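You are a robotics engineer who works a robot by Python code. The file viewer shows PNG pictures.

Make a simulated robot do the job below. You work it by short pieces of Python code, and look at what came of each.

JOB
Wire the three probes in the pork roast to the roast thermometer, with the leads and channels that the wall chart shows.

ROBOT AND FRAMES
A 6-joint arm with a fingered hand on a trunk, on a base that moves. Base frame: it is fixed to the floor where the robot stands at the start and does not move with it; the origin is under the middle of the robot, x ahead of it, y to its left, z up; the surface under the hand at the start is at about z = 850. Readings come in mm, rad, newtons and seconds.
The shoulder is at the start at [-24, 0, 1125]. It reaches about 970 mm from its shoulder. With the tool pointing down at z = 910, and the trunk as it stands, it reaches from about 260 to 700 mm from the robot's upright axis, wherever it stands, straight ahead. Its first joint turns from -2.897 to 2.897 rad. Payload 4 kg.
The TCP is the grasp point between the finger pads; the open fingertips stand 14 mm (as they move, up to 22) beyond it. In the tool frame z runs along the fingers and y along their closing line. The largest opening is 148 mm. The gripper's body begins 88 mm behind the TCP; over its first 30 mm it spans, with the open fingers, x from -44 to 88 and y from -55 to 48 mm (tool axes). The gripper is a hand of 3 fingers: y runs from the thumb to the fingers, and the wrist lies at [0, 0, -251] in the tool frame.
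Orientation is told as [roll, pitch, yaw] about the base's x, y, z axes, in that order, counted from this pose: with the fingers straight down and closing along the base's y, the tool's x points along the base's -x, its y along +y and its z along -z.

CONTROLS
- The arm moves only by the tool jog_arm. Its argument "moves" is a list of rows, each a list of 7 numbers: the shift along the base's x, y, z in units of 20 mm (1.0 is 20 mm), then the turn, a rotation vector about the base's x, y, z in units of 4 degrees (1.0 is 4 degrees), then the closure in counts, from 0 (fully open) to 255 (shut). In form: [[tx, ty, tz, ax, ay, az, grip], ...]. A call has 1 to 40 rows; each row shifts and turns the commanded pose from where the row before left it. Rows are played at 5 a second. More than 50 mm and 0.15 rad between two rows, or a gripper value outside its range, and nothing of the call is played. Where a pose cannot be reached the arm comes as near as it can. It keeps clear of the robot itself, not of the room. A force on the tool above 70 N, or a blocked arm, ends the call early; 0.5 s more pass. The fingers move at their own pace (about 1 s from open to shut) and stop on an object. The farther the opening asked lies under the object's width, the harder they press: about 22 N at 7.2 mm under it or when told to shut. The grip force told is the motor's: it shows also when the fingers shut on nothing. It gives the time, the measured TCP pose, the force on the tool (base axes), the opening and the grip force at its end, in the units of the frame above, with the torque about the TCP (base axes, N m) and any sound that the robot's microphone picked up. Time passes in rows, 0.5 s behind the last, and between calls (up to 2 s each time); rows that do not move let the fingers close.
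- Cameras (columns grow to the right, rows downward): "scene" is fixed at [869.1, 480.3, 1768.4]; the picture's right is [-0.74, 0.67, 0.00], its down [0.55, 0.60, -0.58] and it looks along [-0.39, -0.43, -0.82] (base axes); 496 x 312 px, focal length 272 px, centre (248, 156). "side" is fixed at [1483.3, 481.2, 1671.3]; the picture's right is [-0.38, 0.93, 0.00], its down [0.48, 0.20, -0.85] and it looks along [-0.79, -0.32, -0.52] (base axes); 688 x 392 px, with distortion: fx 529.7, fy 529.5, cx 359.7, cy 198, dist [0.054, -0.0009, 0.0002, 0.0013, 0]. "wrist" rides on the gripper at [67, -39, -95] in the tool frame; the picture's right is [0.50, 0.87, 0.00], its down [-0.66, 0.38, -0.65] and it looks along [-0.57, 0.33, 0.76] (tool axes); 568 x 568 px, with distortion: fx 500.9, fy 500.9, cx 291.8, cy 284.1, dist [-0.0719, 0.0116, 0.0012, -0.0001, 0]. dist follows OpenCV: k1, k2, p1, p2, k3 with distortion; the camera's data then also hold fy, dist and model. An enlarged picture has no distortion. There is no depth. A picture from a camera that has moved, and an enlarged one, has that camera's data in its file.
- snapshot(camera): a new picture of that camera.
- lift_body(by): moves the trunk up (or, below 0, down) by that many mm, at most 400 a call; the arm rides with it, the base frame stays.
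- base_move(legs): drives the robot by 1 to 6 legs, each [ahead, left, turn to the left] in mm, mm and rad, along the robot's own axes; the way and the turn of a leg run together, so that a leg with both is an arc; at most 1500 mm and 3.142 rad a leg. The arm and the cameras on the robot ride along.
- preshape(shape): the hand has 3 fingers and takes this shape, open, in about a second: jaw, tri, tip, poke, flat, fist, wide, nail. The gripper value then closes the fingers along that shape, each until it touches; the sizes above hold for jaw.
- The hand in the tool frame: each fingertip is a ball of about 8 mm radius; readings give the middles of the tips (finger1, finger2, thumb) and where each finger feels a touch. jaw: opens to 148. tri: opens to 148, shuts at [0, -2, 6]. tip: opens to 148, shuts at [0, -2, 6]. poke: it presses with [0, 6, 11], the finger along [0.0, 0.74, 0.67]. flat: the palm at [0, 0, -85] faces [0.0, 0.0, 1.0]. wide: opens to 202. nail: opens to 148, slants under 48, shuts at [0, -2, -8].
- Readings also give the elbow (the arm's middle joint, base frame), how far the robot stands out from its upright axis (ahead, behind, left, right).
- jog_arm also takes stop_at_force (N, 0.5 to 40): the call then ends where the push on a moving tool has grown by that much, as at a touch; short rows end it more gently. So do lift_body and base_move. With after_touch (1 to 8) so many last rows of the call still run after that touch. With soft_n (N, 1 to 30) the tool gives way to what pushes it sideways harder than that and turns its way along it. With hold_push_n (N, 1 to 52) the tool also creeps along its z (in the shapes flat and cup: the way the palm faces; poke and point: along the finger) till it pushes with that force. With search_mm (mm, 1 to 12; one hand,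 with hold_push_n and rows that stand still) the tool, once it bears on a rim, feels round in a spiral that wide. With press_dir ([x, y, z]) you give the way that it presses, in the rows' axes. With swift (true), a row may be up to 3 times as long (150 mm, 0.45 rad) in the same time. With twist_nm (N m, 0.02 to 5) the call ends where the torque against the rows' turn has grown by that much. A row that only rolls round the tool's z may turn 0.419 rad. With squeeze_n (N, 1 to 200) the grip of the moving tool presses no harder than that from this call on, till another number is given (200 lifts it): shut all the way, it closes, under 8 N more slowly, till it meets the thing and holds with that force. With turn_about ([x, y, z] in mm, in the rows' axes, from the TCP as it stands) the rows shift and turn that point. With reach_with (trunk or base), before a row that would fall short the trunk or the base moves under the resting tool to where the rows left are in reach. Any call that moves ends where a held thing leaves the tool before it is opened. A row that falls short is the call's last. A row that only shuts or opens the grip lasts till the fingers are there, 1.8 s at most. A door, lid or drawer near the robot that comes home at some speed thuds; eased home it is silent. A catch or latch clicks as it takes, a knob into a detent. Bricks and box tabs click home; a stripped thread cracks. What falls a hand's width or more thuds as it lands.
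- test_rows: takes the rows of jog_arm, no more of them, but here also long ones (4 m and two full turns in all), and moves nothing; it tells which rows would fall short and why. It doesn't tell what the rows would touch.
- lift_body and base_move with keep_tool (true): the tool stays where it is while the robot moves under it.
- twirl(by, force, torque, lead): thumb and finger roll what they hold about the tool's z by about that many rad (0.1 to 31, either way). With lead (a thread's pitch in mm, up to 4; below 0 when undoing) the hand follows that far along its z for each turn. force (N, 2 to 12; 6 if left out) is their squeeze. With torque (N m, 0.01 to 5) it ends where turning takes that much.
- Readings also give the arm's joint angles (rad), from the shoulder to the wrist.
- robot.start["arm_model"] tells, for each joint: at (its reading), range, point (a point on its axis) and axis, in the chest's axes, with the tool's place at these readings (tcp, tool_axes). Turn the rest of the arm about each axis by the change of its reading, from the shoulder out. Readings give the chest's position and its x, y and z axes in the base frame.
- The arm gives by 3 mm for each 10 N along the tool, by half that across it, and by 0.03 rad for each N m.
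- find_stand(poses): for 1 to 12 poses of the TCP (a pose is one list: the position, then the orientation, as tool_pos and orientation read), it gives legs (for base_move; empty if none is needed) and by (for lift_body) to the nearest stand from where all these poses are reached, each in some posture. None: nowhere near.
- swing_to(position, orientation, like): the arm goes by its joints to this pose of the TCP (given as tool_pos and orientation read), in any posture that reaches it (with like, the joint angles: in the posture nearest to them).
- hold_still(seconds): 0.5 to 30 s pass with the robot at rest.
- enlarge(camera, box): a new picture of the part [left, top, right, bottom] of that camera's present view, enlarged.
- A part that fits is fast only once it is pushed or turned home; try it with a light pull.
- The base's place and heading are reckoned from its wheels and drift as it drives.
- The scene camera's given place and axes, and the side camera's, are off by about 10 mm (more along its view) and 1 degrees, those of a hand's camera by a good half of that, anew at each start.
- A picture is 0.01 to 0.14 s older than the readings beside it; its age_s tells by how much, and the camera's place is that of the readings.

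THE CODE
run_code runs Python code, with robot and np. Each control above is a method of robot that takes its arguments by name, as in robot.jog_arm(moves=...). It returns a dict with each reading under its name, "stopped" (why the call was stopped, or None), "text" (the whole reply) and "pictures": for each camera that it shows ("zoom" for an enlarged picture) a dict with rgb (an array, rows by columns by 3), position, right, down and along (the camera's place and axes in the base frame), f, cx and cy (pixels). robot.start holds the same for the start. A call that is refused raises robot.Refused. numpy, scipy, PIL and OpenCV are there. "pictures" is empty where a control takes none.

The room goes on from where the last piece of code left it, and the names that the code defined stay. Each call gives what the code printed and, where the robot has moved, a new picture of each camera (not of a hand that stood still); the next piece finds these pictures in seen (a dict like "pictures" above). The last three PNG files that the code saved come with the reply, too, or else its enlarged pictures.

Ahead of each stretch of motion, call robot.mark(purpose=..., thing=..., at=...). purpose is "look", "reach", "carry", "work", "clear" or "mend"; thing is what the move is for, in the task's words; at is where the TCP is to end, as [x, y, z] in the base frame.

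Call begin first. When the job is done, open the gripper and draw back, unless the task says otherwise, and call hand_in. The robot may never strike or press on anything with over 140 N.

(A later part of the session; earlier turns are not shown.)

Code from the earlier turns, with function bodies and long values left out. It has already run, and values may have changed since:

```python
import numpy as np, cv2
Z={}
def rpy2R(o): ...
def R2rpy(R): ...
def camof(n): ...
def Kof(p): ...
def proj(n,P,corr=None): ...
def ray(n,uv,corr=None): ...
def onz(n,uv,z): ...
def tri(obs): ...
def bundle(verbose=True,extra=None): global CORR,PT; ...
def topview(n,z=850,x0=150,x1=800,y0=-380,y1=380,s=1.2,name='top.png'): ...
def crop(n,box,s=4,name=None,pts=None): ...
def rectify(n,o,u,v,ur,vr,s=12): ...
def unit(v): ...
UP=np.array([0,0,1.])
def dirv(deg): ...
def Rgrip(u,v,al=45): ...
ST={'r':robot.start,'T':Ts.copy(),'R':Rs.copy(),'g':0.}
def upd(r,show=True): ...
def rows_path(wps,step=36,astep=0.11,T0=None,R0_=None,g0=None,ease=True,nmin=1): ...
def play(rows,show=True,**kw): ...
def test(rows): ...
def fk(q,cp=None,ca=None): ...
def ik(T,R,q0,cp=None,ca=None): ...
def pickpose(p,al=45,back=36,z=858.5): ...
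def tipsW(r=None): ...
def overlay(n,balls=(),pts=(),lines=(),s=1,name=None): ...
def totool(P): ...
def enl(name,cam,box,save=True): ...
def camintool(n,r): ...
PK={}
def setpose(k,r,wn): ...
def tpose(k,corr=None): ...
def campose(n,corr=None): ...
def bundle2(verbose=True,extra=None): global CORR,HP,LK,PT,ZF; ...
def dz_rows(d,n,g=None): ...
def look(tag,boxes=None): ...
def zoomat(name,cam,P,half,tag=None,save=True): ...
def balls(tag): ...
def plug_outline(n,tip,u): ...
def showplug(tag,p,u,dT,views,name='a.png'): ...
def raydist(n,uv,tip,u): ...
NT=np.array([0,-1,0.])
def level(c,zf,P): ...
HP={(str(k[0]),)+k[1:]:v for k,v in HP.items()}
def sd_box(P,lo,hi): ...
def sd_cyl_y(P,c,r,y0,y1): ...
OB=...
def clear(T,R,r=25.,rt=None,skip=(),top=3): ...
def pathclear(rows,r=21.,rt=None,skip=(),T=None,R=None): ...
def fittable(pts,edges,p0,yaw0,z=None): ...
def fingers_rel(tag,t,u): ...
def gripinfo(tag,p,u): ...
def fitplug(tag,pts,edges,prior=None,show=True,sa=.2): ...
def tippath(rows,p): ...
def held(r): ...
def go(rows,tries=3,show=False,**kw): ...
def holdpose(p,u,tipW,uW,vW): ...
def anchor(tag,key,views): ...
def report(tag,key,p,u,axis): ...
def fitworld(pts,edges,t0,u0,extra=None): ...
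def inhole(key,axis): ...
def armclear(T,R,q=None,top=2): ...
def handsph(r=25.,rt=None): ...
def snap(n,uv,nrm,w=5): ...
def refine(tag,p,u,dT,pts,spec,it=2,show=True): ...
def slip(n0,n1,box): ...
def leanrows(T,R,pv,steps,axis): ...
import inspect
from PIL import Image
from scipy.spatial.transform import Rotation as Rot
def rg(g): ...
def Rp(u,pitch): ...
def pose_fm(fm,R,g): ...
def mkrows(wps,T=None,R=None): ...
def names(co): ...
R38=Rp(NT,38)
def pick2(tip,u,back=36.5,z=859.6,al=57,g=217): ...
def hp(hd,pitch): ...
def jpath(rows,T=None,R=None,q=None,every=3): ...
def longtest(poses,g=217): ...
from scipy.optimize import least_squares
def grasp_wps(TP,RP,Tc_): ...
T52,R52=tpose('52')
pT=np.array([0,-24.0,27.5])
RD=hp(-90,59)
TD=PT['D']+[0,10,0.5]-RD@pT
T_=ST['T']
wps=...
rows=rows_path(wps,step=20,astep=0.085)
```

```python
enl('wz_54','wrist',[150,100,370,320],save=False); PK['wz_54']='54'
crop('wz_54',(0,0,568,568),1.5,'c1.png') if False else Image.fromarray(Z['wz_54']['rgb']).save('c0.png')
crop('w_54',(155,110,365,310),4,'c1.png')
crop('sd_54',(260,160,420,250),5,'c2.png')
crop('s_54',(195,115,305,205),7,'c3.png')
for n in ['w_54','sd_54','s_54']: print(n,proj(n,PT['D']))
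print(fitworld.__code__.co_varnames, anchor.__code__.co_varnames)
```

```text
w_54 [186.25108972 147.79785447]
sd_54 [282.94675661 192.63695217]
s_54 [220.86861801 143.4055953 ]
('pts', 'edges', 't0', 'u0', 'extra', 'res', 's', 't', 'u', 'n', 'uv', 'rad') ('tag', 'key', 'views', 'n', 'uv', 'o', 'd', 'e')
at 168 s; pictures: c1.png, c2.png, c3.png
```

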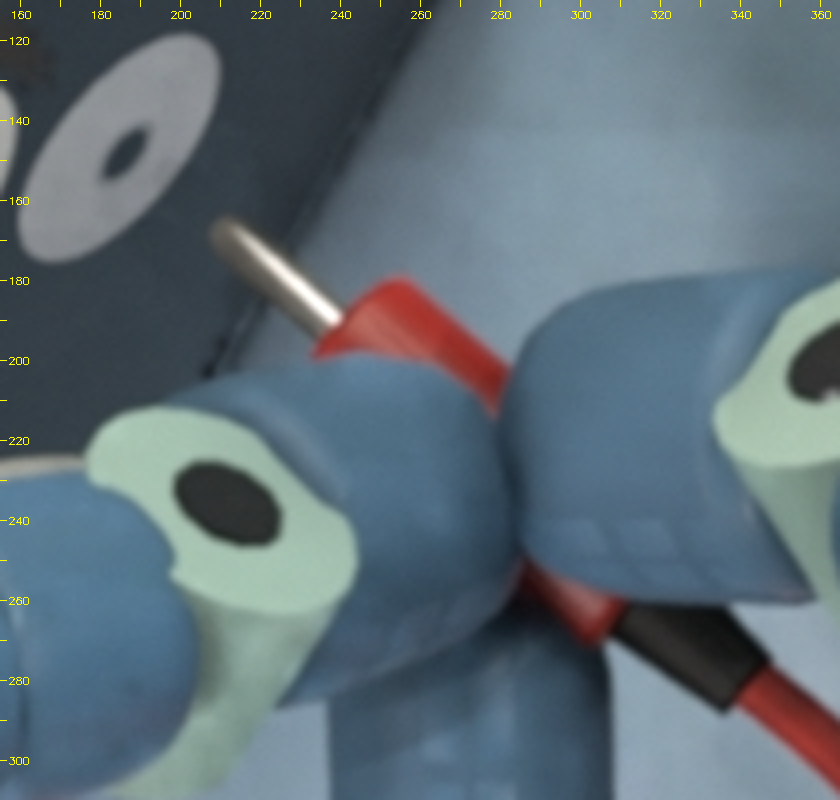

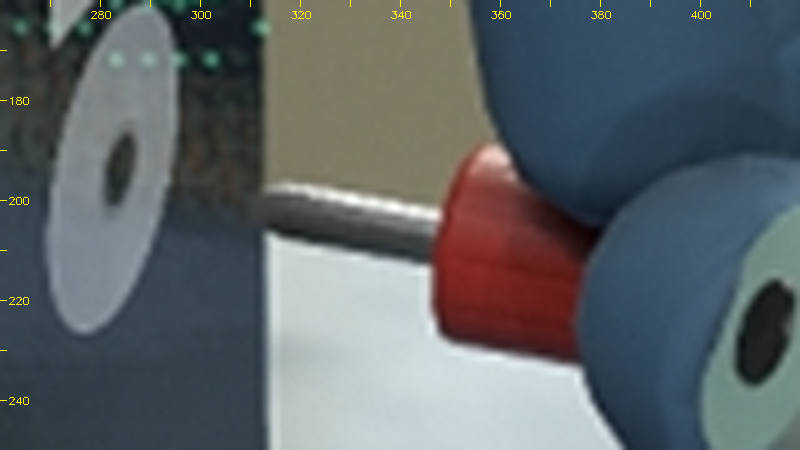

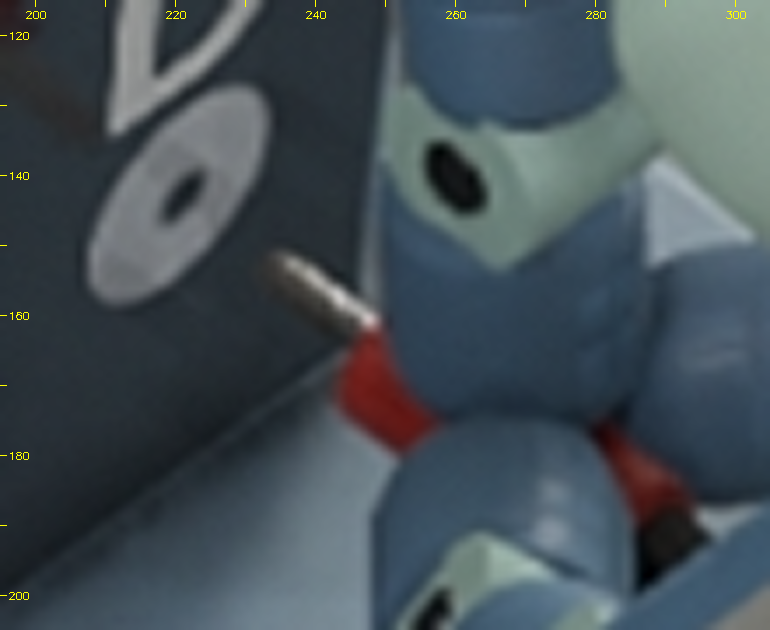

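```python
def relfit(key,sock,pts,axis_pts,edges,t0,u0,show=True):
    """sock {view:uv}; pts [(view,uv,s,w)]; axis_pts [(view,uv,w)]; edges [(view,uv,radius)] ; returns tip,u in socket-anchored world"""
    off={n:np.array(uv,float)-proj(n,PT[key]) for n,uv in sock.items()}
    def rr(n,uv): 
        o,d=ray(n,np.array(uv,float)-off.get(n,0)); return np.array(o),unit(np.array(d))
    P=[(rr(n,uv),s,w) for n,uv,s,w in pts]; A=[(rr(n,uv),w) for n,uv,w in axis_pts]; E=[(rr(n,uv),rad) for n,uv,rad in edges]
    e1=unit(np.cross(u0,[0.3,0.5,0.81])); e2=np.cross(u0,e1)
    def un(x): return np.array(x[:3]),unit(u0+x[3]*e1+x[4]*e2)
    def f(x):
        t,u=un(x); e=[]
        for (o,d),s,w in P:
            v=t-u*s-o; e+=list(w*(v-d*(v@d)))
        for (o,d),w in A:
            e.append(w*(t-o)@unit(np.cross(u,d)))
        for (o,d),rad in E:
            e.append(abs((t-o)@unit(np.cross(u,d)))-rad)
        return e
    s=least_squares(f,[*t0,0,0]); t,u=un(s.x)
    if show: print('off',{k:v.round(1) for k,v in off.items()},'\ntip-sock',(t-PT[key]).round(2),'u',u.round(3),'yaw %.1f pitch %.1f'%(np.degrees(np.arctan2(u[1],u[0])),np.degrees(np.arcsin(u[2]))),'res',np.round(s.fun,2))
    return t,u
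tR,uR=relfit('D',{'w_54':(186,148.3),'sd_54':(283.8,193.5),'s_54':(221,143)},
 [('w_54',(209,166),0,1),('sd_54',(310.5,201),0,0.7),('s_54',(233,151.5),0,0.5),('w_54',(341.5,281.5),52,0.7)],
 [('w_54',(236,190),1),('sd_54',(345,207.3),1),('sd_54',(316,202),1),('s_54',(248,162),0.5)],
 [('sd_54',(351,228.7),6),('sd_54',(375,232.3),6),('w_54',(259,181.5),6),('w_54',(281,202),6),('w_54',(286,257),6),('w_54',(301,270),6)],PT['D']+[0,10,0],NT)
T54,R54=tpose('54'); print(R54.T@(tR-T54),R54.T@uR, 'back',(tR-(balls('54')[0][0]+balls('54')[1][0])/2)@uR)
```

```text
off {'w_54': array([-0.3,  0.5]), 'sd_54': array([0.9, 0.9]), 's_54': array([ 0.1, -0.4])} 
tip-sock [-0.06  8.78 -0.63] u [ 0.022 -1.    -0.015] yaw -88.7 pitch -0.8 res [ 0.08 -0.06  0.07 -0.03  0.01  0.05  0.25 -0.03 -0.16 -0.41  0.09 -0.25
 -0.19 -0.09 -0.08  0.35  0.12 -0.11 -0.02 -0.51 -0.43 -0.39]
[ -0.34976491 -24.49332198  28.11034707] [-0.02172521 -0.85083238  0.52498788] back 36.24952902016538
at 168 s; pictures: none, as the robot has not moved
```

```python
def align(T,R,t,u,tgt,ud):
    ax=np.cross(u,ud); Q=Rot.from_rotvec(ax).as_matrix()
    R2=Q@R; return tgt-R2@(R.T@(t-T)),R2
ST['T'],ST['R']=T54,R54
wps=[]
for d in [5,2,-0.5,-2.7,-4.7]:
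    T_,R_=align(T54,R54,tR,uR,PT['D']+[0,d,0.1],NT); wps.append((T_,R_,246))
rows=mkrows(wps)
robot.mark(purpose='work',thing='red lead plug into channel D',at=[float(x) for x in wps[-1][0]])
r=go(rows,stop_at_force=2.2)
look('55'); print(tpose('55')[0],wps[-1][0])
zoomat('sd_55','side',PT['D']+np.array([0,20,5]),20,save=False)
crop('w_55',(155,110,365,310),4,'c1.png')
crop('sd_55',(260,120,440,250),4,'c2.png')
```

```text
t 169.5 pos [251.0, -20.4, 901.3] F [0.4, 2.4, -0.2] grip 10.0 15.6 [[10.2, 2.8, 2.1], [-9.6, 1.6, 2.6], [0.2, -7.3, 2.2]] touch [[5.9, 4.4, 9.8], [-5.5, 4.7, 9.6], None] 
[250.83722109 -19.90494284 900.48667684] [250.69474308 -20.62213154 901.10939252]
at 169 s; pictures: scene, wrist, side, c1.png, c2.png
```

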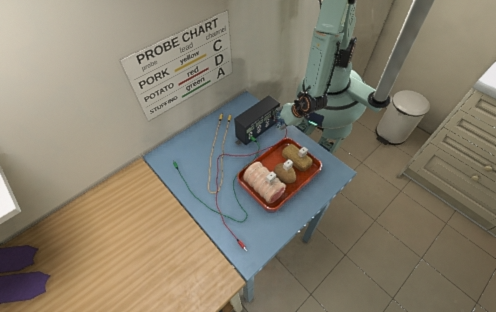

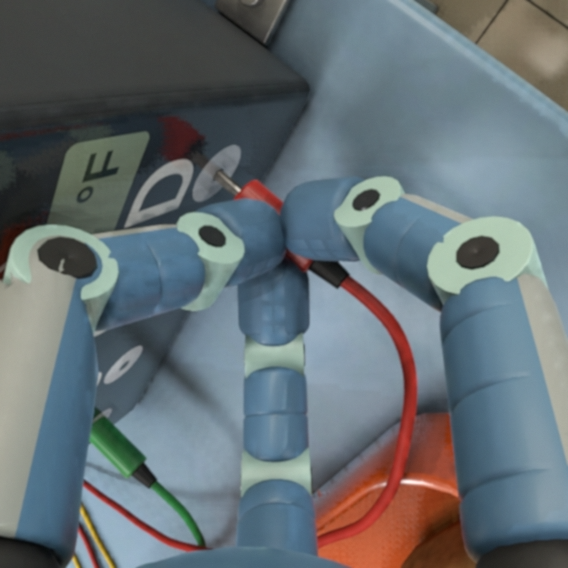

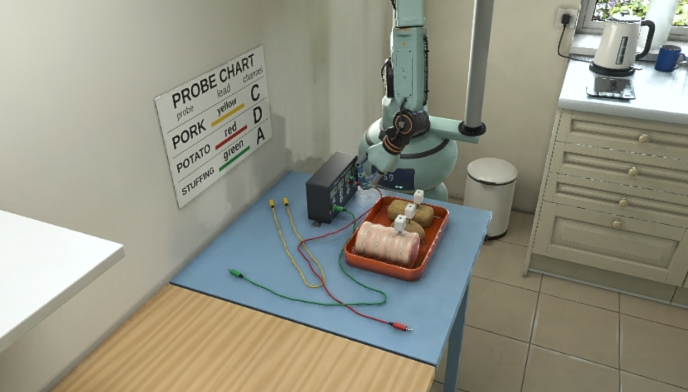

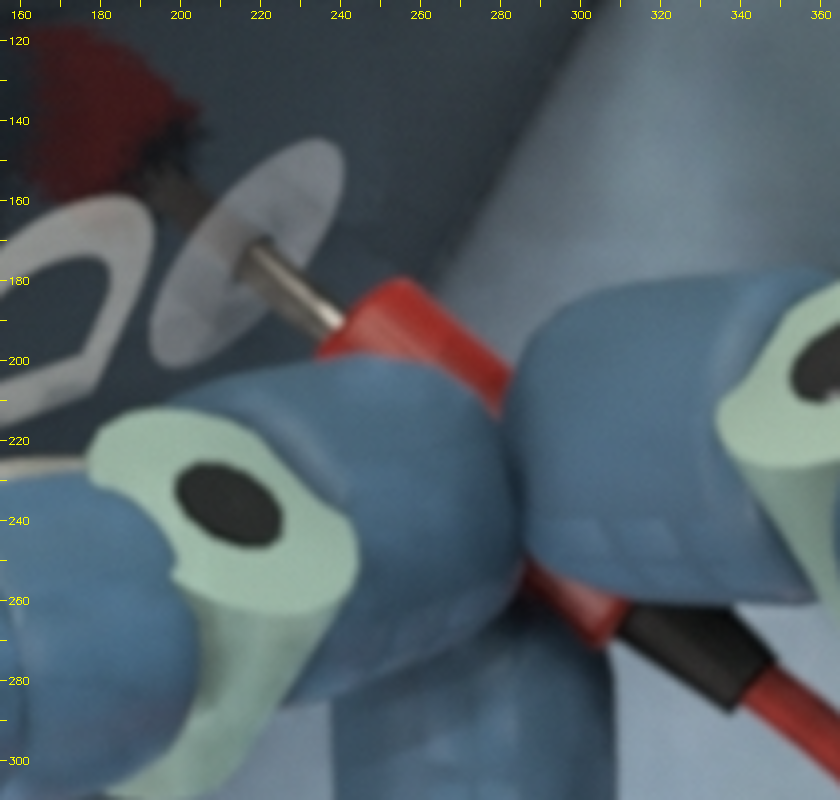

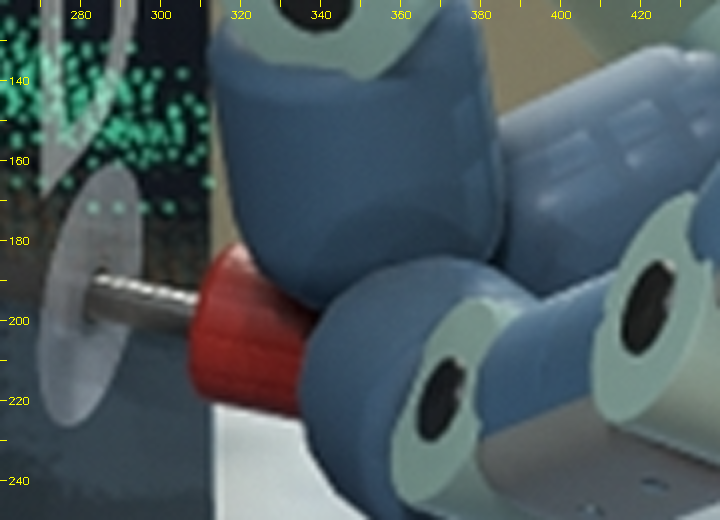

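```python
def lean_wps(T,R,steps,g=246,pvt=(0,4.8,10.0),ax=NT,sign=1):
    pv=T+R@np.array(pvt); out=[]
    for st in steps:
        a,adv=st[:2]; gg=st[2] if len(st)>2 else g
        # lean back: tool z comes nearer to the plug's axis
        k=unit(np.cross(R[:,2],ax)); Q=Rot.from_rotvec(k*np.radians(a)).as_matrix()
        out.append((pv+ax*adv+Q@(T-pv),Q@R,gg))
    return out
T55,R55=tpose('55'); ST['T'],ST['R']=T55,R55
wps=lean_wps(T55,R55,[(3,0),(6,1.2),(9,2.8),(11,4.4),(12,5.6)])
print([ (w[0].round(1),round(np.degrees(np.arcsin(-w[1][2,2])),1),clear(w[0],w[1],r=12,rt=7.5,top=1)) for w in wps])
rows=mkrows(wps)
robot.mark(purpose='work',thing='red lead plug into channel D',at=[float(x) for x in wps[-1][0]])
r=go(rows)
look('56'); print(tpose('56')[0],wps[-1][0],balls('56'))
zoomat('sd_56','side',PT['D']+np.array([0,20,5]),20,save=False)
crop('w_56',(175,110,385,310),4,'c1.png')
crop('sd_56',(260,120,440,250),4,'c2.png')
```

```text
[(array([250.8, -19.3, 900.4]), np.float64(55.5), [(10.7, 'therm', 'tmid')]), (array([250.8, -20. , 900.3]), np.float64(52.5), [(13.1, 'therm', 'tmid')]), (array([250.8, -21. , 900.2]), np.float64(49.5), [(13.1, 'therm', 'tdist')]), (array([250.8, -22.2, 900.1]), np.float64(47.5), [(11.9, 'therm', 'tdist')]), (array([250.8, -23.2, 900. ]), np.float64(46.5), [(10.9, 'therm', 'tdist')])]
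STOPPED stopped in row 4: the held thing left the tool; the commanded pose is now the measured one
t 170.5 pos [251.4, -20.2, 901.1] F [-0.2, -0.2, -0.1] grip 10.2 15.4 [[10.2, 2.8, 2.1], [-9.6, 1.6, 2.6], [0.2, -7.3, 2.2]] touch [[6.4, 5.2, 9.3], [-4.9, 3.1, 9.1], None] 
t 171.4 pos [250.2, -21.5, 901.0] F [0.4, 2.1, 0.0] grip 9.6 15.4 [[9.6, 2.8, 2.8], [-9.6, 1.6, 2.6], [0.2, -7.3, 2.2]] touch [[5.8, 5.0, 9.6], [-4.8, 4.8, 9.0], None] 
[250.74913125 -21.83150808 900.29109742] [250.82792557 -23.23574051 900.01006325] [(array([241.15750644, -21.52099165, 896.323187  ]), 8), (array([260.33901646, -22.62361659, 897.31004633]), 8), (array([250.41610575, -28.65758221, 903.67692169]), 8)]
at 172 s; pictures: scene, wrist, side, c1.png, c2.png
```

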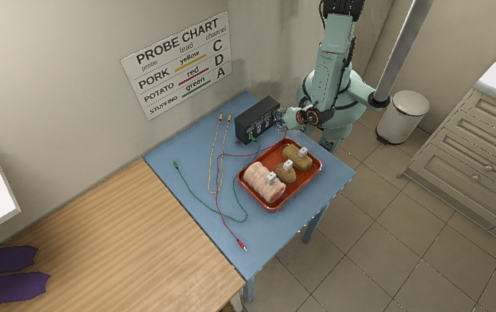

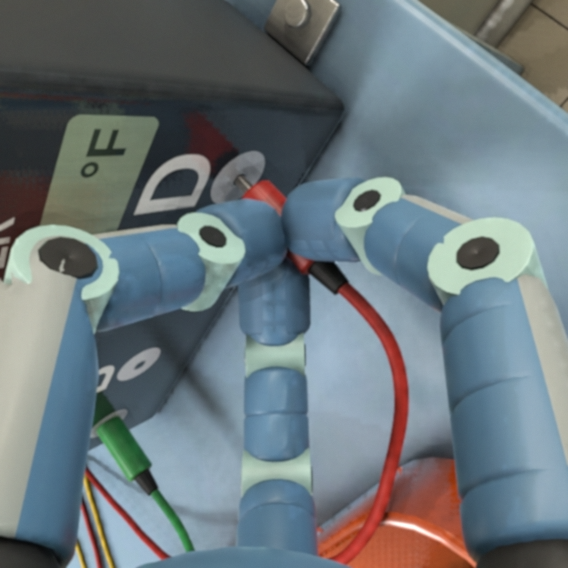

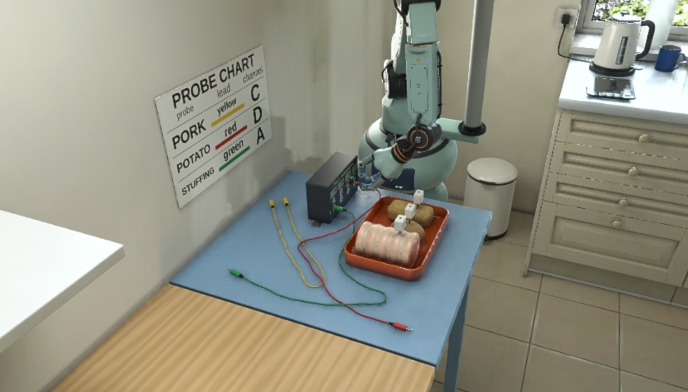

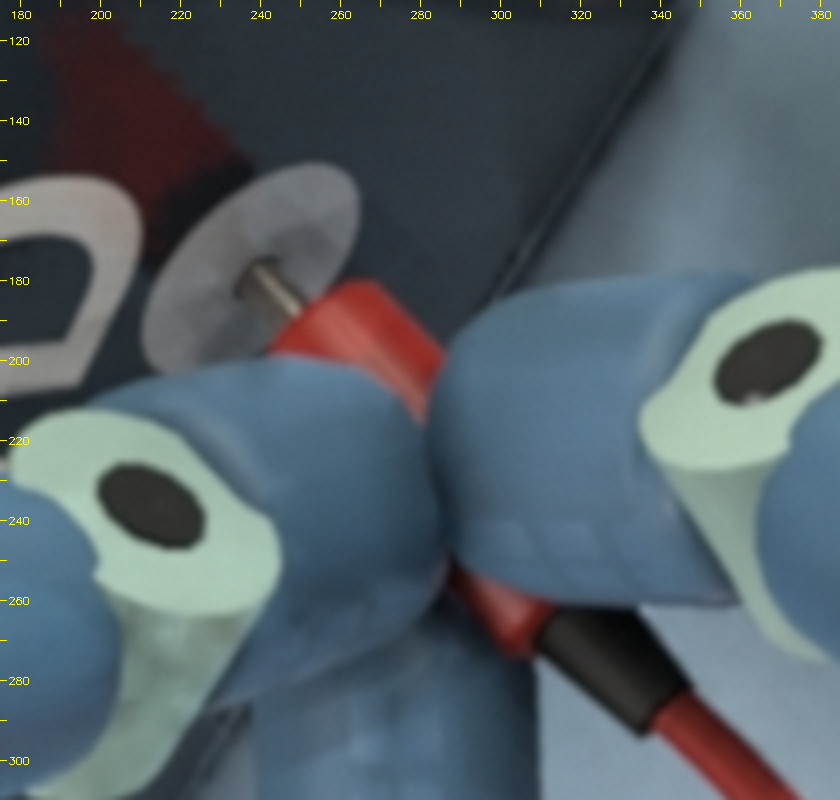

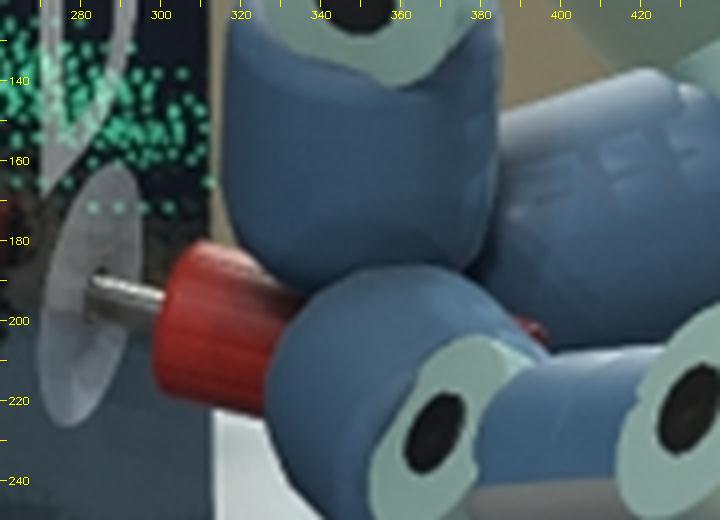

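```python
T56,R56=tpose('56'); ST['T'],ST['R']=T56+np.array([0,-0.9,0]),R56
R43=Rp(NT,43); R40=Rp(NT,40)
def home_wps(sock,gap,x,pitch_now_R=None):
    yr=sock[1]+gap+28.0; zz=sock[2]
    w=[(pose_fm([x,yr-4.5,zz+7.6],R43,228),R43,228),(pose_fm([x,yr+3.0,zz+7.6],R40,226),R40,226),(pose_fm([x,yr+7.5,zz+7.0],R38,236),R38,236),
       (np.array([x,yr+9.0,zz+13.8]),R38,255),(np.array([x,yr+9.0,zz+13.8]),R38,255)]
    y0=yr+7.3; y1=sock[1]+29.0; n=int(np.ceil((y0-y1)/2.1))
    w+= [(np.array([x,y0+(y1-y0)*k/n,zz+14.4+1.45*k/n]),R38,255) for k in range(n+1)]
    return w
wps=home_wps(PT['D'],7.1,250.6)
print(ST['T'],[w[0].round(1).tolist() for w in wps])
rows=mkrows(wps)
robot.mark(purpose='work',thing='red lead plug into channel D',at=[250.6,-16.0,906.5])
r=go(rows[:5],squeeze_n=12)
look('57'); print(tpose('57')[0],balls('57'))
zoomat('sd_57','side',PT['D']+np.array([0,20,5]),20,save=False)
crop('w_57',(175,110,385,310),4,'c1.png')
crop('sd_57',(260,120,440,250),4,'c2.png')
```

```text
[250.74913125 -22.73150808 900.29109742] [[250.6, -21.8, 907.3], [250.6, -14.0, 907.5], [250.6, -8.3, 905.9], [250.6, -7.4, 903.7], [250.6, -7.4, 903.7], [250.6, -9.1, 904.3], [250.6, -11.0, 904.6], [250.6, -13.0, 904.8], [250.6, -14.9, 905.0], [250.6, -16.8, 905.2], [250.6, -18.7, 905.4], [250.6, -20.6, 905.6], [250.6, -22.5, 905.8]]
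t 173.3 pos [250.8, -6.6, 904.3] F [0.8, 1.2, 0.7] grip 5.1 0.2 [[7.1, 3.2, 7.8], [-7.6, 4.3, 8.3], [0.1, -6.5, 7.3]] touch None 
[250.32550349  -7.08643543 904.10142624] [(array([243.19693753, -11.25062424, 896.79847624]), 8), (array([257.89516637, -11.0140563 , 895.59178475]), 8), (array([250.19695561, -16.83952674, 904.74227354]), 8)]
at 173 s; pictures: scene, wrist, side, c1.png, c2.png
```

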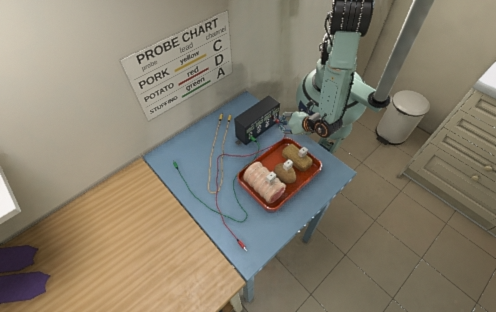

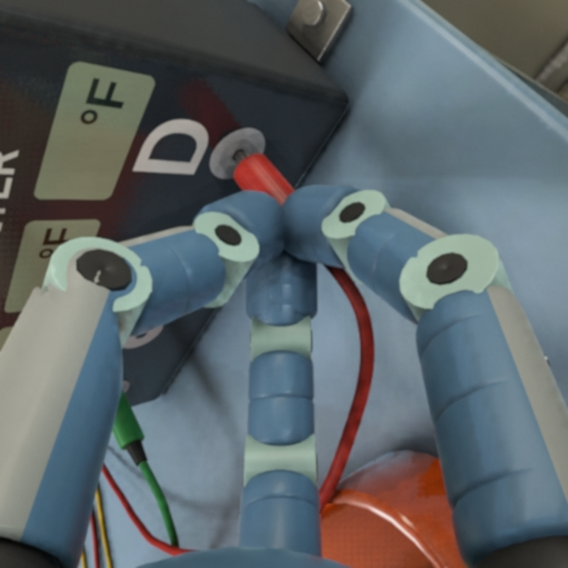

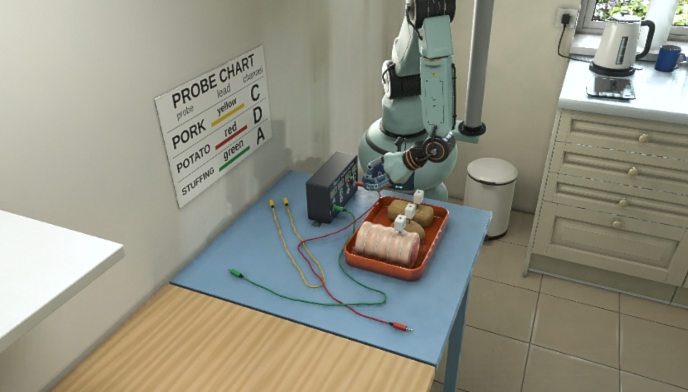

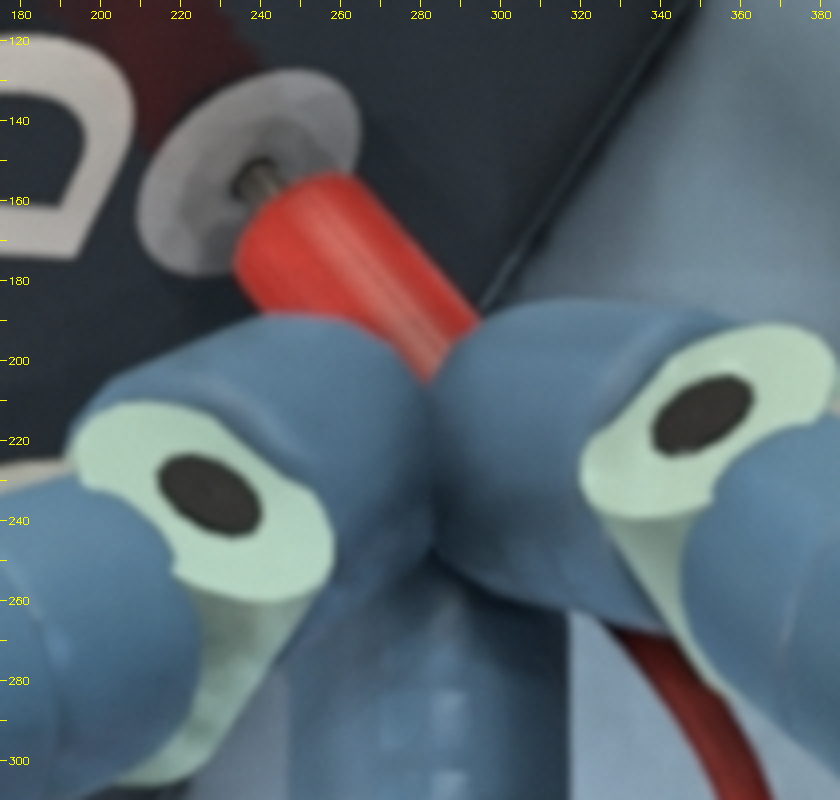

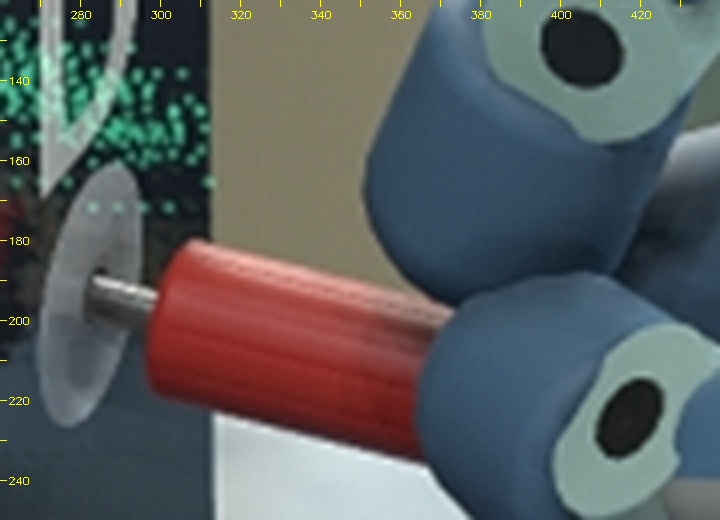

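```python
rows=[[0,-0.085,-0.02,0,0,0,255]]+[[0,-0.096,0.012,0,0,0,255]]*7
r=play(rows,show=False,squeeze_n=12,stop_at_force=16)
print(r['stopped'],r['tool_pos'],r['wrist_force'],r['fingertips'],r.get('touch'),r.get('heard'))
look('58')
zoomat('sd_58','side',PT['D']+np.array([0,20,5]),20,save=False)
crop('sd_58',(260,120,440,250),4,'c2.png')
enl('sd_all','side',[215,140,455,350],save=False)
topview('sd_all',z=852,x0=200,x1=800,y0=-320,y1=340,s=1.3,name='top.png')
```

```text
STOPPED stopped in row 8: the force on the tool changed by as much as was asked; the commanded pose now lies on the row's line, as far along as the tool got
stopped in row 8: the force on the tool changed by as much as was asked; the commanded pose now lies on the row's line, as far along as the tool got [249.9, -14.7, 904.7] [-0.8, 6.0, 2.4] [[7.6, 4.2, 6.4], [-7.4, 3.7, 6.7], [-0.3, -5.1, 6.0]] [[4.0, 5.2, 12.3], [-3.4, 4.5, 11.6], None] snap
at 176 s; pictures: scene, wrist, side, c2.png, top.png
```

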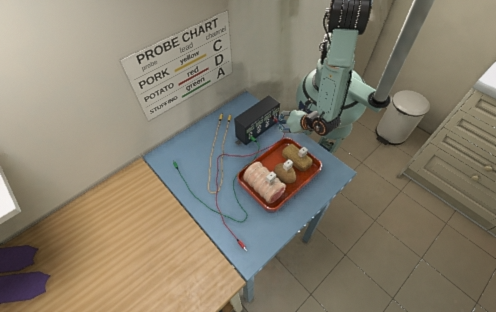

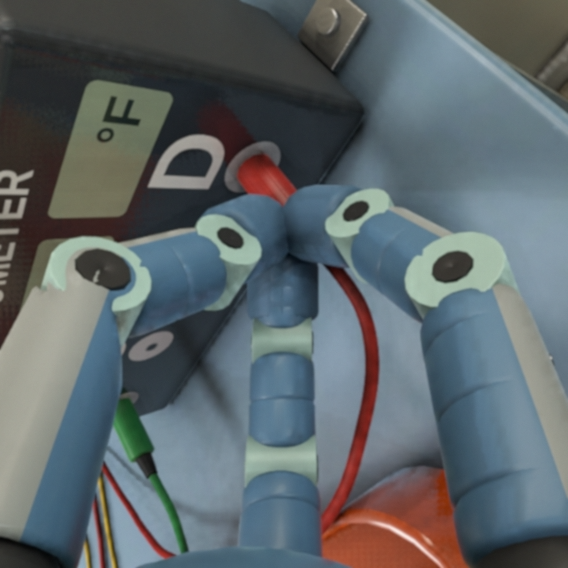

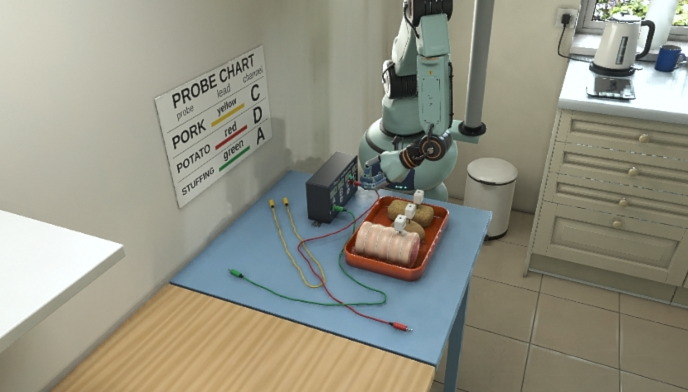

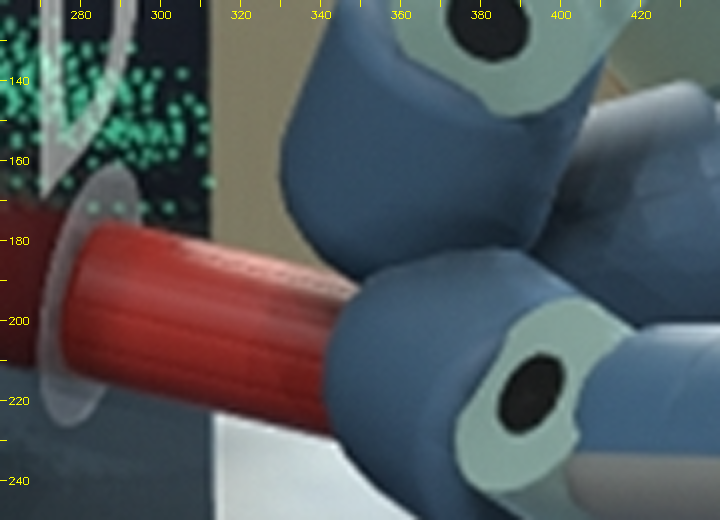

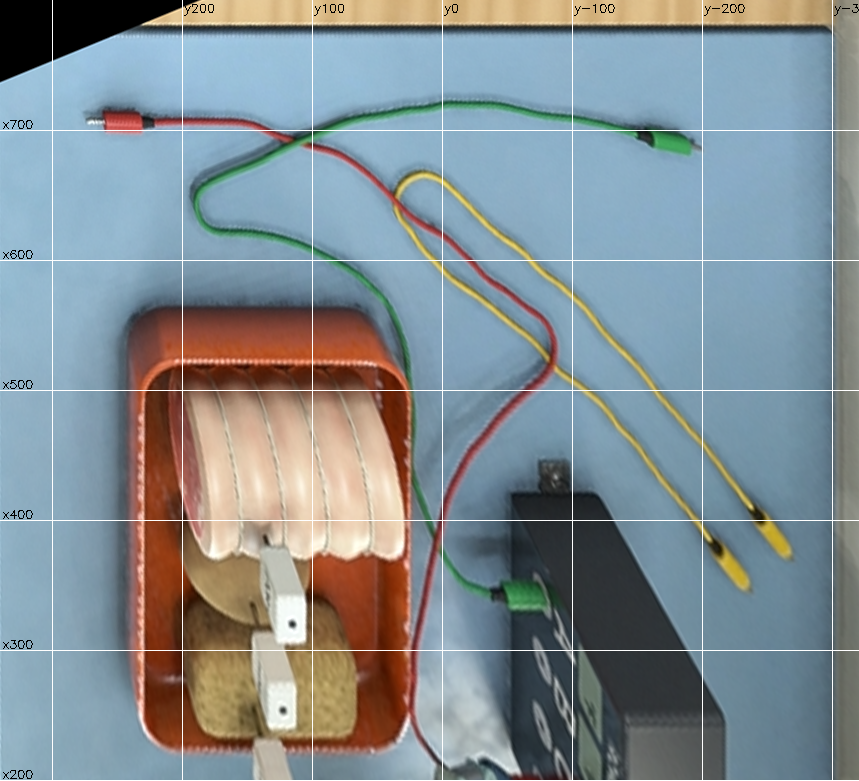

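```python
Pm=np.array([383,-235,856.5])
zoomat('sd_Y','side',Pm,20); zoomat('s_Y','scene',Pm,18)
for k in ['Y1','Y2']:
    t,j=PT[k+'t'],PT[k+'j']; u=unit((t-j)*[1,1,0]); T_,R_=pick2(t,u,back=37)
    print(k,T_.round(1),clear(T_-[0,0,3],R_,r=19,top=4),armclear(T_,R_))
    for n in ['sd_Y','s_Y']: print(n,proj(n,t).round(1),proj(n,j).round(1))
```

```text
Y1 [ 400.  -246.2  869.8] [(28.5, 'wall', 'tmid'), (36.5, 'therm', 'cam'), (82.4, 'tab', 'f1mid'), (214.0, 'tray', 'palm')] ([(50.4, 'therm'), (62.1, 'wall')], np.float64(0.0))
sd_Y [266.8 161.8] [289.5 251.9]
s_Y [221.6 118.7] [199.7 189.9]
Y2 [ 375.2 -214.9  869.8] [(5.3, 'therm', 'palm'), (59.8, 'wall', 'tmid'), (62.4, 'tab', 'f1mid'), (184.3, 'tray', 'palm')] ([(13.5, 'therm'), (93.7, 'wall')], np.float64(0.0))
sd_Y [398.9 143. ] [425.7 231.9]
s_Y [295.  127.3] [274.6 199.3]
at 176 s; pictures: sd_Y.png, s_Y.png
```

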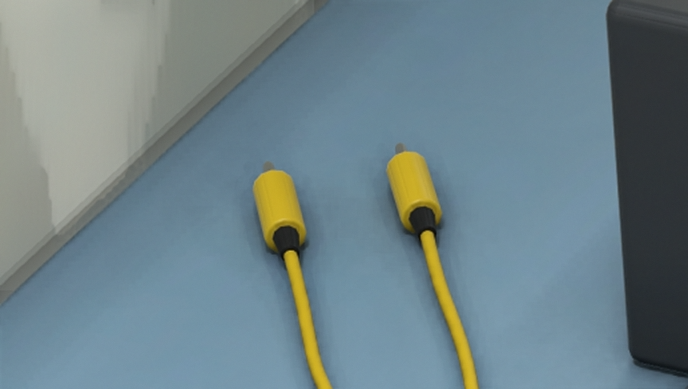

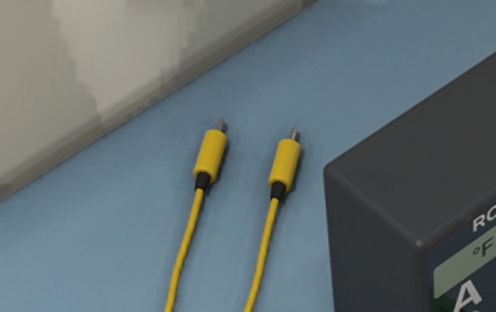

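```python
t,j=PT['Y2t'],PT['Y2j']; uY=unit((t-j)*[1,1,0]); print(np.degrees(np.arctan2(uY[1],uY[0])))
def pick3(t,u,hd,al,back=37,z=859.6,g=217):
    R=Rgrip(dirv(hd),UP,al); fm=np.array(t,float)-u*back; fm[2]=z
    return pose_fm(fm,R,g),R
for hd in [-142,-146,-150,-154]:
    for al in [57,60,63]:
        T_,R_=pick3(t,uY,hd,al); print(hd,al,clear(T_-[0,0,3],R_,r=19,top=2),armclear(T_,R_,top=1)[0])
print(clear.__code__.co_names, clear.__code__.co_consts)
print(HP if not hasattr(HP,'shape') else HP.shape)
```

```text
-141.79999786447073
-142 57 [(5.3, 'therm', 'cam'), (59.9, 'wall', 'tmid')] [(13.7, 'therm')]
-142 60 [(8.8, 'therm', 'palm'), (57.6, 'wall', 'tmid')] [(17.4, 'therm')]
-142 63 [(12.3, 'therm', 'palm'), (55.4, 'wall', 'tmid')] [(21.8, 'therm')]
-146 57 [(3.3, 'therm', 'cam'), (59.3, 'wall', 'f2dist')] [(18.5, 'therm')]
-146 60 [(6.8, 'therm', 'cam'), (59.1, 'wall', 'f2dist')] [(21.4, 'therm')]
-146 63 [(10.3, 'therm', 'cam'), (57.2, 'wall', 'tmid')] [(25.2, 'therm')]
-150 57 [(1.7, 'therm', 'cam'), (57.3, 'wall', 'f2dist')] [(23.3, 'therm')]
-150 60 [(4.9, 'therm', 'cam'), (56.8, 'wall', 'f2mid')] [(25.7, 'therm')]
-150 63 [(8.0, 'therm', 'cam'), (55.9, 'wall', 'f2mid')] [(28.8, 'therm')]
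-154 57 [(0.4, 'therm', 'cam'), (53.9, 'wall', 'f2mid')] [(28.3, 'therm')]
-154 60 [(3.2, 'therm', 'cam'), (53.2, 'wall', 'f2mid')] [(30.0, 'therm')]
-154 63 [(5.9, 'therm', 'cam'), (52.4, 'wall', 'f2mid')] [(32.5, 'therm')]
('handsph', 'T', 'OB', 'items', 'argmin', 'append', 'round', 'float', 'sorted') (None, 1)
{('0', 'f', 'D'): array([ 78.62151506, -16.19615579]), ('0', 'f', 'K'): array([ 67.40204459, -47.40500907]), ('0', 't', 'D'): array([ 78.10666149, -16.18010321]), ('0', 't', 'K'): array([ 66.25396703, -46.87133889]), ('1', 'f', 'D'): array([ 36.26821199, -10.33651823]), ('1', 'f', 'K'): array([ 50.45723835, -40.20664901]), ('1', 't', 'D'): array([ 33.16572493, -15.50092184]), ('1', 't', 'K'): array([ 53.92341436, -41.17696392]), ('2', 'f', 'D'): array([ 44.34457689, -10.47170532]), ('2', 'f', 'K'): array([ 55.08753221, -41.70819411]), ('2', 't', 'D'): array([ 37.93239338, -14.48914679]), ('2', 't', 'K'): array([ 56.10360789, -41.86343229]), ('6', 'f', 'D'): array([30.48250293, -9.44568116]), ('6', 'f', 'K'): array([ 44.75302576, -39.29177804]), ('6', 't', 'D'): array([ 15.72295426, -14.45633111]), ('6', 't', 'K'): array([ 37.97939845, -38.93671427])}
at 176 s; pictures: none, as the robot has not moved
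```

```python
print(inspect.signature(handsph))
hs=handsph(19,None); print(type(hs),len(hs))
try:
    for h in hs: print(h if not hasattr(h,'shape') else h.shape)
except Exception as e: print(e)
```

```text
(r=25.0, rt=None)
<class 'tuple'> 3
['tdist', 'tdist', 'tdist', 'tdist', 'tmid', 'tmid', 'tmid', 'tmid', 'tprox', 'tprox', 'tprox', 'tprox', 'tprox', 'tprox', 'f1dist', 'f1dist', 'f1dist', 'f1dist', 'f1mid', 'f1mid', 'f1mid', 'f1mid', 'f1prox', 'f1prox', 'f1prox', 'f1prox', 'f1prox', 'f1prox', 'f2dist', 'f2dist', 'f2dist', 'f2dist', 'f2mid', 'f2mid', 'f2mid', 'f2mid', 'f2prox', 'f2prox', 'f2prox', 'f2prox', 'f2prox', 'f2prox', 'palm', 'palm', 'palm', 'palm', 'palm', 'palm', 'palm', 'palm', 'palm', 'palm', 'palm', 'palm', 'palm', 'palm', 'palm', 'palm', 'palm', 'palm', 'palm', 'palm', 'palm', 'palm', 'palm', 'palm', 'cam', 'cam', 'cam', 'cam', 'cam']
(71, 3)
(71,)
at 176 s; pictures: none, as the robot has not moved
```

```python
nm,C,Rr=hs
for n_,c_,r_ in zip(nm,C,Rr):
    if n_ in('palm','cam') : print(n_,c_.round(0),r_,end='; ')
T58,R58=tpose('58')
bl=[(T58+R58@c_,r_) for n_,c_,r_ in zip(nm,C,Rr) if n_ in('cam',)]
cc=T58+R58@np.array([40,-20,-110])
zoomat('sd_h','side',cc,35,save=False); zoomat('s_h','scene',cc,35,save=False)
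overlay('s_h',balls=bl,name='o2.png'); overlay('sd_h',balls=bl,name='o1.png')
T51_,R51_=tpose('51')
overlay('s_51',balls=[(T51_+R51_@c_,r_) for n_,c_,r_ in zip(nm,C,Rr) if n_=='cam'],name='o3.png')
```

```text
palm [  33.    0. -103.] 15.5; palm [  29.   16. -103.] 15.5; palm [  17.   29. -103.] 15.5; palm [   0.   33. -103.] 15.5; palm [ -16.   29. -103.] 15.5; palm [ -29.   16. -103.] 15.5; palm [ -33.    0. -103.] 15.5; palm [ -29.  -17. -103.] 15.5; palm [ -17.  -29. -103.] 15.5; palm [  -0.  -33. -103.] 15.5; palm [  17.  -29. -103.] 15.5; palm [  29.  -17. -103.] 15.5; palm [  33.    0. -122.] 15.5; palm [  29.   16. -122.] 15.5; palm [  17.   29. -122.] 15.5; palm [   0.   33. -122.] 15.5; palm [ -16.   29. -122.] 15.5; palm [ -29.   16. -122.] 15.5; palm [ -33.    0. -122.] 15.5; palm [ -29.  -17. -122.] 15.5; palm [ -17.  -29. -122.] 15.5; palm [  -0.  -33. -122.] 15.5; palm [  17.  -29. -122.] 15.5; palm [  29.  -17. -122.] 15.5; cam [  70.  -41. -101.] 20.0; cam [  62.  -36. -120.] 18.5; cam [  55.  -32. -138.] 17.0; cam [  48.  -28. -156.] 15.5; cam [  40.  -23. -175.] 14.0;
at 176 s; pictures: o2.png, o1.png, o3.png
```

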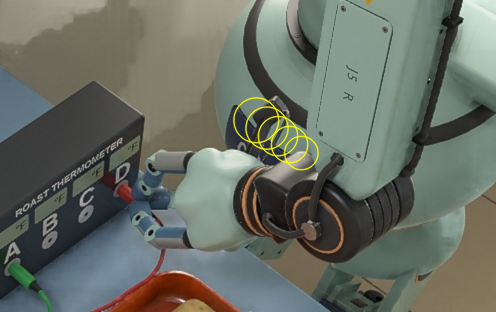

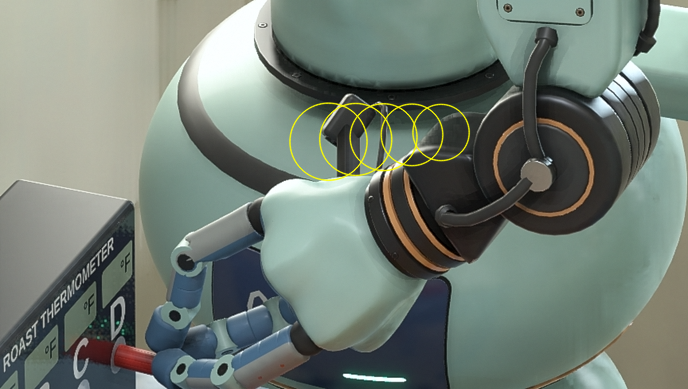

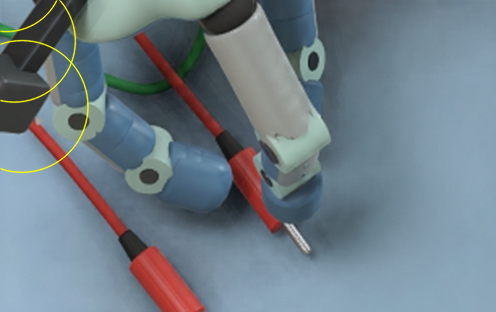

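```python
cc=T58+R58@np.array([72,-42,-108])
zoomat('sd_h','side',cc,12,save=False); zoomat('s_h','scene',cc,12,save=False)
# candidate box: axes of the camera
ca=np.array([-0.57,0.33,0.76]); cr=np.array([0.5,0.866,0]); cd=np.array([-0.66,0.38,-0.65])
def boxpts(c,hr,hd,h0,h1):
    return [c+cr*a*hr+cd*b*hd+ca*z for a in(-1,1) for b in(-1,1) for z in (h0,h1)]
bp=boxpts(np.array([67,-39,-95.]),12,12,-2,-18)
print(np.round(bp,0))
W=[T58+R58@p for p in bp]
overlay('s_h',pts=W,name='o2.png'); overlay('sd_h',pts=W,name='o1.png')
```

```text
[[  70.  -55.  -89.]
 [  79.  -60. -101.]
 [  54.  -45. -104.]
 [  63.  -51. -116.]
 [  82.  -34.  -89.]
 [  91.  -39. -101.]
 [  66.  -25. -104.]
 [  75.  -30. -116.]]
at 176 s; pictures: o2.png, o1.png
```

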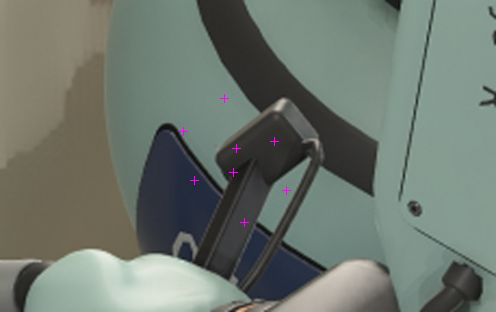

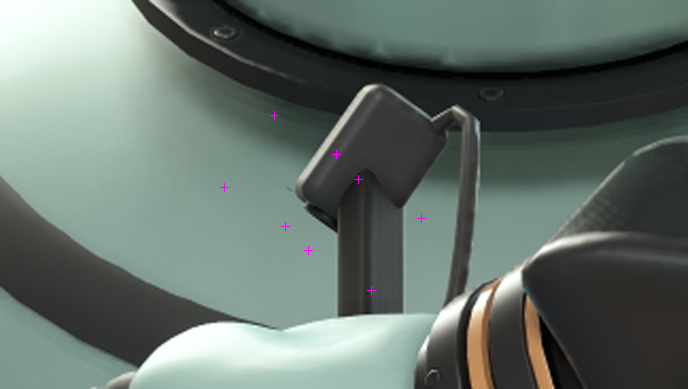

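```python
TY,RY=pick3(PT['Y2t'],uY,-145,58,back=37.5)
bp=boxpts(np.array([67,-39,-95.]),9,9,-4,-18)+boxpts(np.array([67,-39,-95.]),9,9,-24,-31)
def camclear(T,R): return min(float(np.min(f(np.array([T+R@p for p in bp])))) for f in OB.values())
print(TY,camclear(TY-[0,0,3],RY),clear(TY-[0,0,3],RY,r=19))
ST['T'],ST['R']=T58+np.array([0,-1.8,0]),R58
wps=[(np.array([250.5,-6,907.]),R58,252),(np.array([256,0,940.]),hp(-92,44),240),(np.array([300,-15,1005.]),hp(-105,56),225),(np.array([375,-105,1028.]),hp(-130,62),217),(np.array([392,-205,990.]),hp(-143,60),217),(TY+[4,-8,60],RY,217),(TY+[0,0,18],RY,217)]
rows=rows_path(wps,step=30)
print(len(rows)); o=jpath(rows,every=2); print(min(camclear(a[0],a[1]) for a in o))
print(robot.test_rows(moves=rows+[[0,0,-1.1,0,0,0,217]])['text'].split('\n')[0])
```

```text
[ 375.26990074 -214.43596958  869.72252159] 10.570994804038419 [(4.7, 'therm', 'cam'), (60.1, 'wall', 'f2dist'), (61.5, 'tab', 'f1mid')]
18
0 [250.  -7. 907.] [-0.59  0.54  2.38 -0.95  1.03 -0.07] 0.0 [(12.3, 'tray', 'f2mid'), (20.7, 'therm', 'tdist')] ([(47.6, 'probe_stuff')], np.float64(0.0))
2 [260.  -1. 953.] [-0.53  0.33  2.37 -0.81  1.03 -0.27] 0.0 [(25.3, 'therm', 'tdist'), (54.8, 'tray', 'f2dist')] ([(88.7, 'probe_stuff')], np.float64(0.0))
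4 [ 293.  -12. 1000.] [-0.37  0.18  2.25 -0.64  1.08 -0.52] 0.0 [(34.5, 'therm', 'tdist'), (102.0, 'tray', 'f1dist')] ([(150.0, 'probe_stuff')], np.float64(0.0))
6 [ 331.  -40. 1018.] [-0.2   0.21  2.08 -0.52  1.13 -0.61] 0.0 [(31.5, 'therm', 'f2dist'), (128.3, 'tray', 'f1dist')] ([(154.5, 'therm')], np.float64(0.0))
8 [ 369.  -89. 1027.] [-0.02  0.28  1.91 -0.43  1.18 -0.68] 0.0 [(39.8, 'therm', 'f1dist'), (155.4, 'tab', 'f2dist')] ([(149.8, 'therm')], np.float64(0.0))
10 [ 384. -145. 1021.] [ 0.13  0.36  1.79 -0.4   1.21 -0.71] 0.0 [(34.5, 'therm', 'f1dist'), (124.7, 'wall', 'tmid')] ([(143.5, 'therm')], np.float64(0.0))
12 [ 392. -200.  996.] [ 0.24  0.47  1.69 -0.4   1.21 -0.7 ] 0.0 [(37.1, 'therm', 'f1mid'), (72.9, 'wall', 'tmid')] ([(104.5, 'wall')], np.float64(0.0))
14 [ 383. -221.  947.] [ 0.28  0.57  1.69 -0.43  1.15 -0.65] 0.0 [(29.1, 'therm', 'f1mid'), (53.7, 'wall', 'tmid')] ([(80.6, 'therm')], np.float64(0.0))
16 [ 376. -218.  898.] [ 0.27  0.65  1.72 -0.45  1.06 -0.58] 0.0 [(18.1, 'therm', 'palm'), (56.8, 'wall', 'f2dist')] ([(37.6, 'therm')], np.float64(0.0))
17 [ 375. -214.  888.] [ 0.27  0.67  1.72 -0.45  1.04 -0.57] 0.0 [(11.8, 'therm', 'palm'), (60.1, 'wall', 'f2dist')] ([(28.3, 'therm')], np.float64(0.0))
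22.33915659725047
every row is in reach
at 176 s; pictures: scene, wrist, side
```

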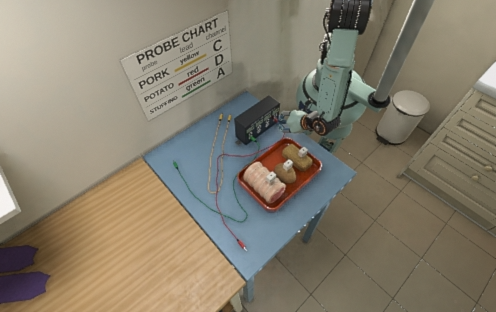

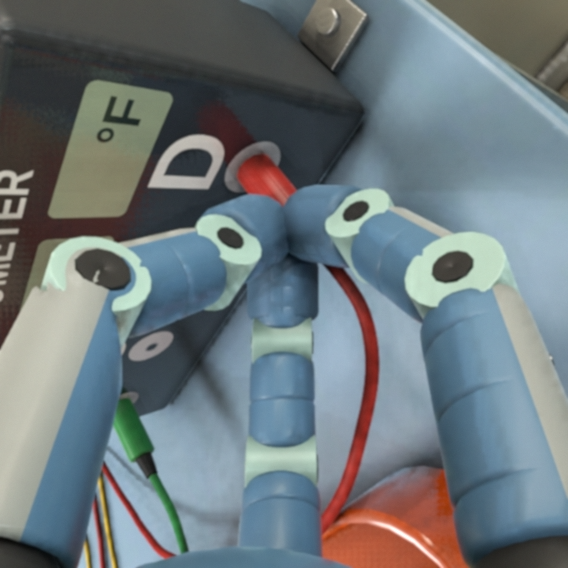

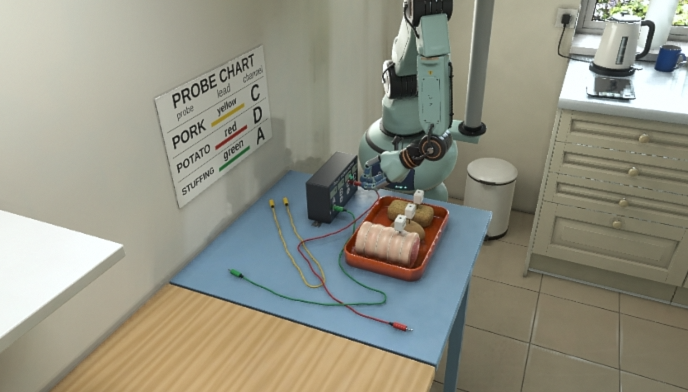

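```python
rows=rows_path(wps,step=25)
robot.mark(purpose='reach',thing='yellow lead plug',at=[float(x) for x in TY+[0,0,18]])
r=go(rows)
look('59'); print(tpose('59')[0],TY+[0,0,18])
for k in ['Y1t','Y1j','Y2t','Y2j']:
    P=PT[k].copy(); P[2]=ZF; print(k,proj('w_59',P))
crop('w_59',(240,130,420,300),4,'c1.png')
cc=np.array([390,-140,965.]); zoomat('sd_h','side',cc,40)
```

```text
t 180.4 pos [377.3, -214.4, 887.7] F [-0.9, 0.3, -0.5] grip 0.1 22.4 [[15.6, 9.3, 6.1], [-16.9, 8.6, 5.7], [-0.4, -19.5, 6.4]] touch None 
[ 376.36667748 -214.44978352  887.4277802 ] [ 375.26990074 -214.43596958  887.72252159]
Y1t [205.76374673 251.603117  ]
Y1j [311.44590905 341.60388564]
Y2t [249.5871767  162.88180513]
Y2j [374.5237     261.67929777]
at 180 s; pictures: scene, wrist, side, c1.png, sd_h.png
```

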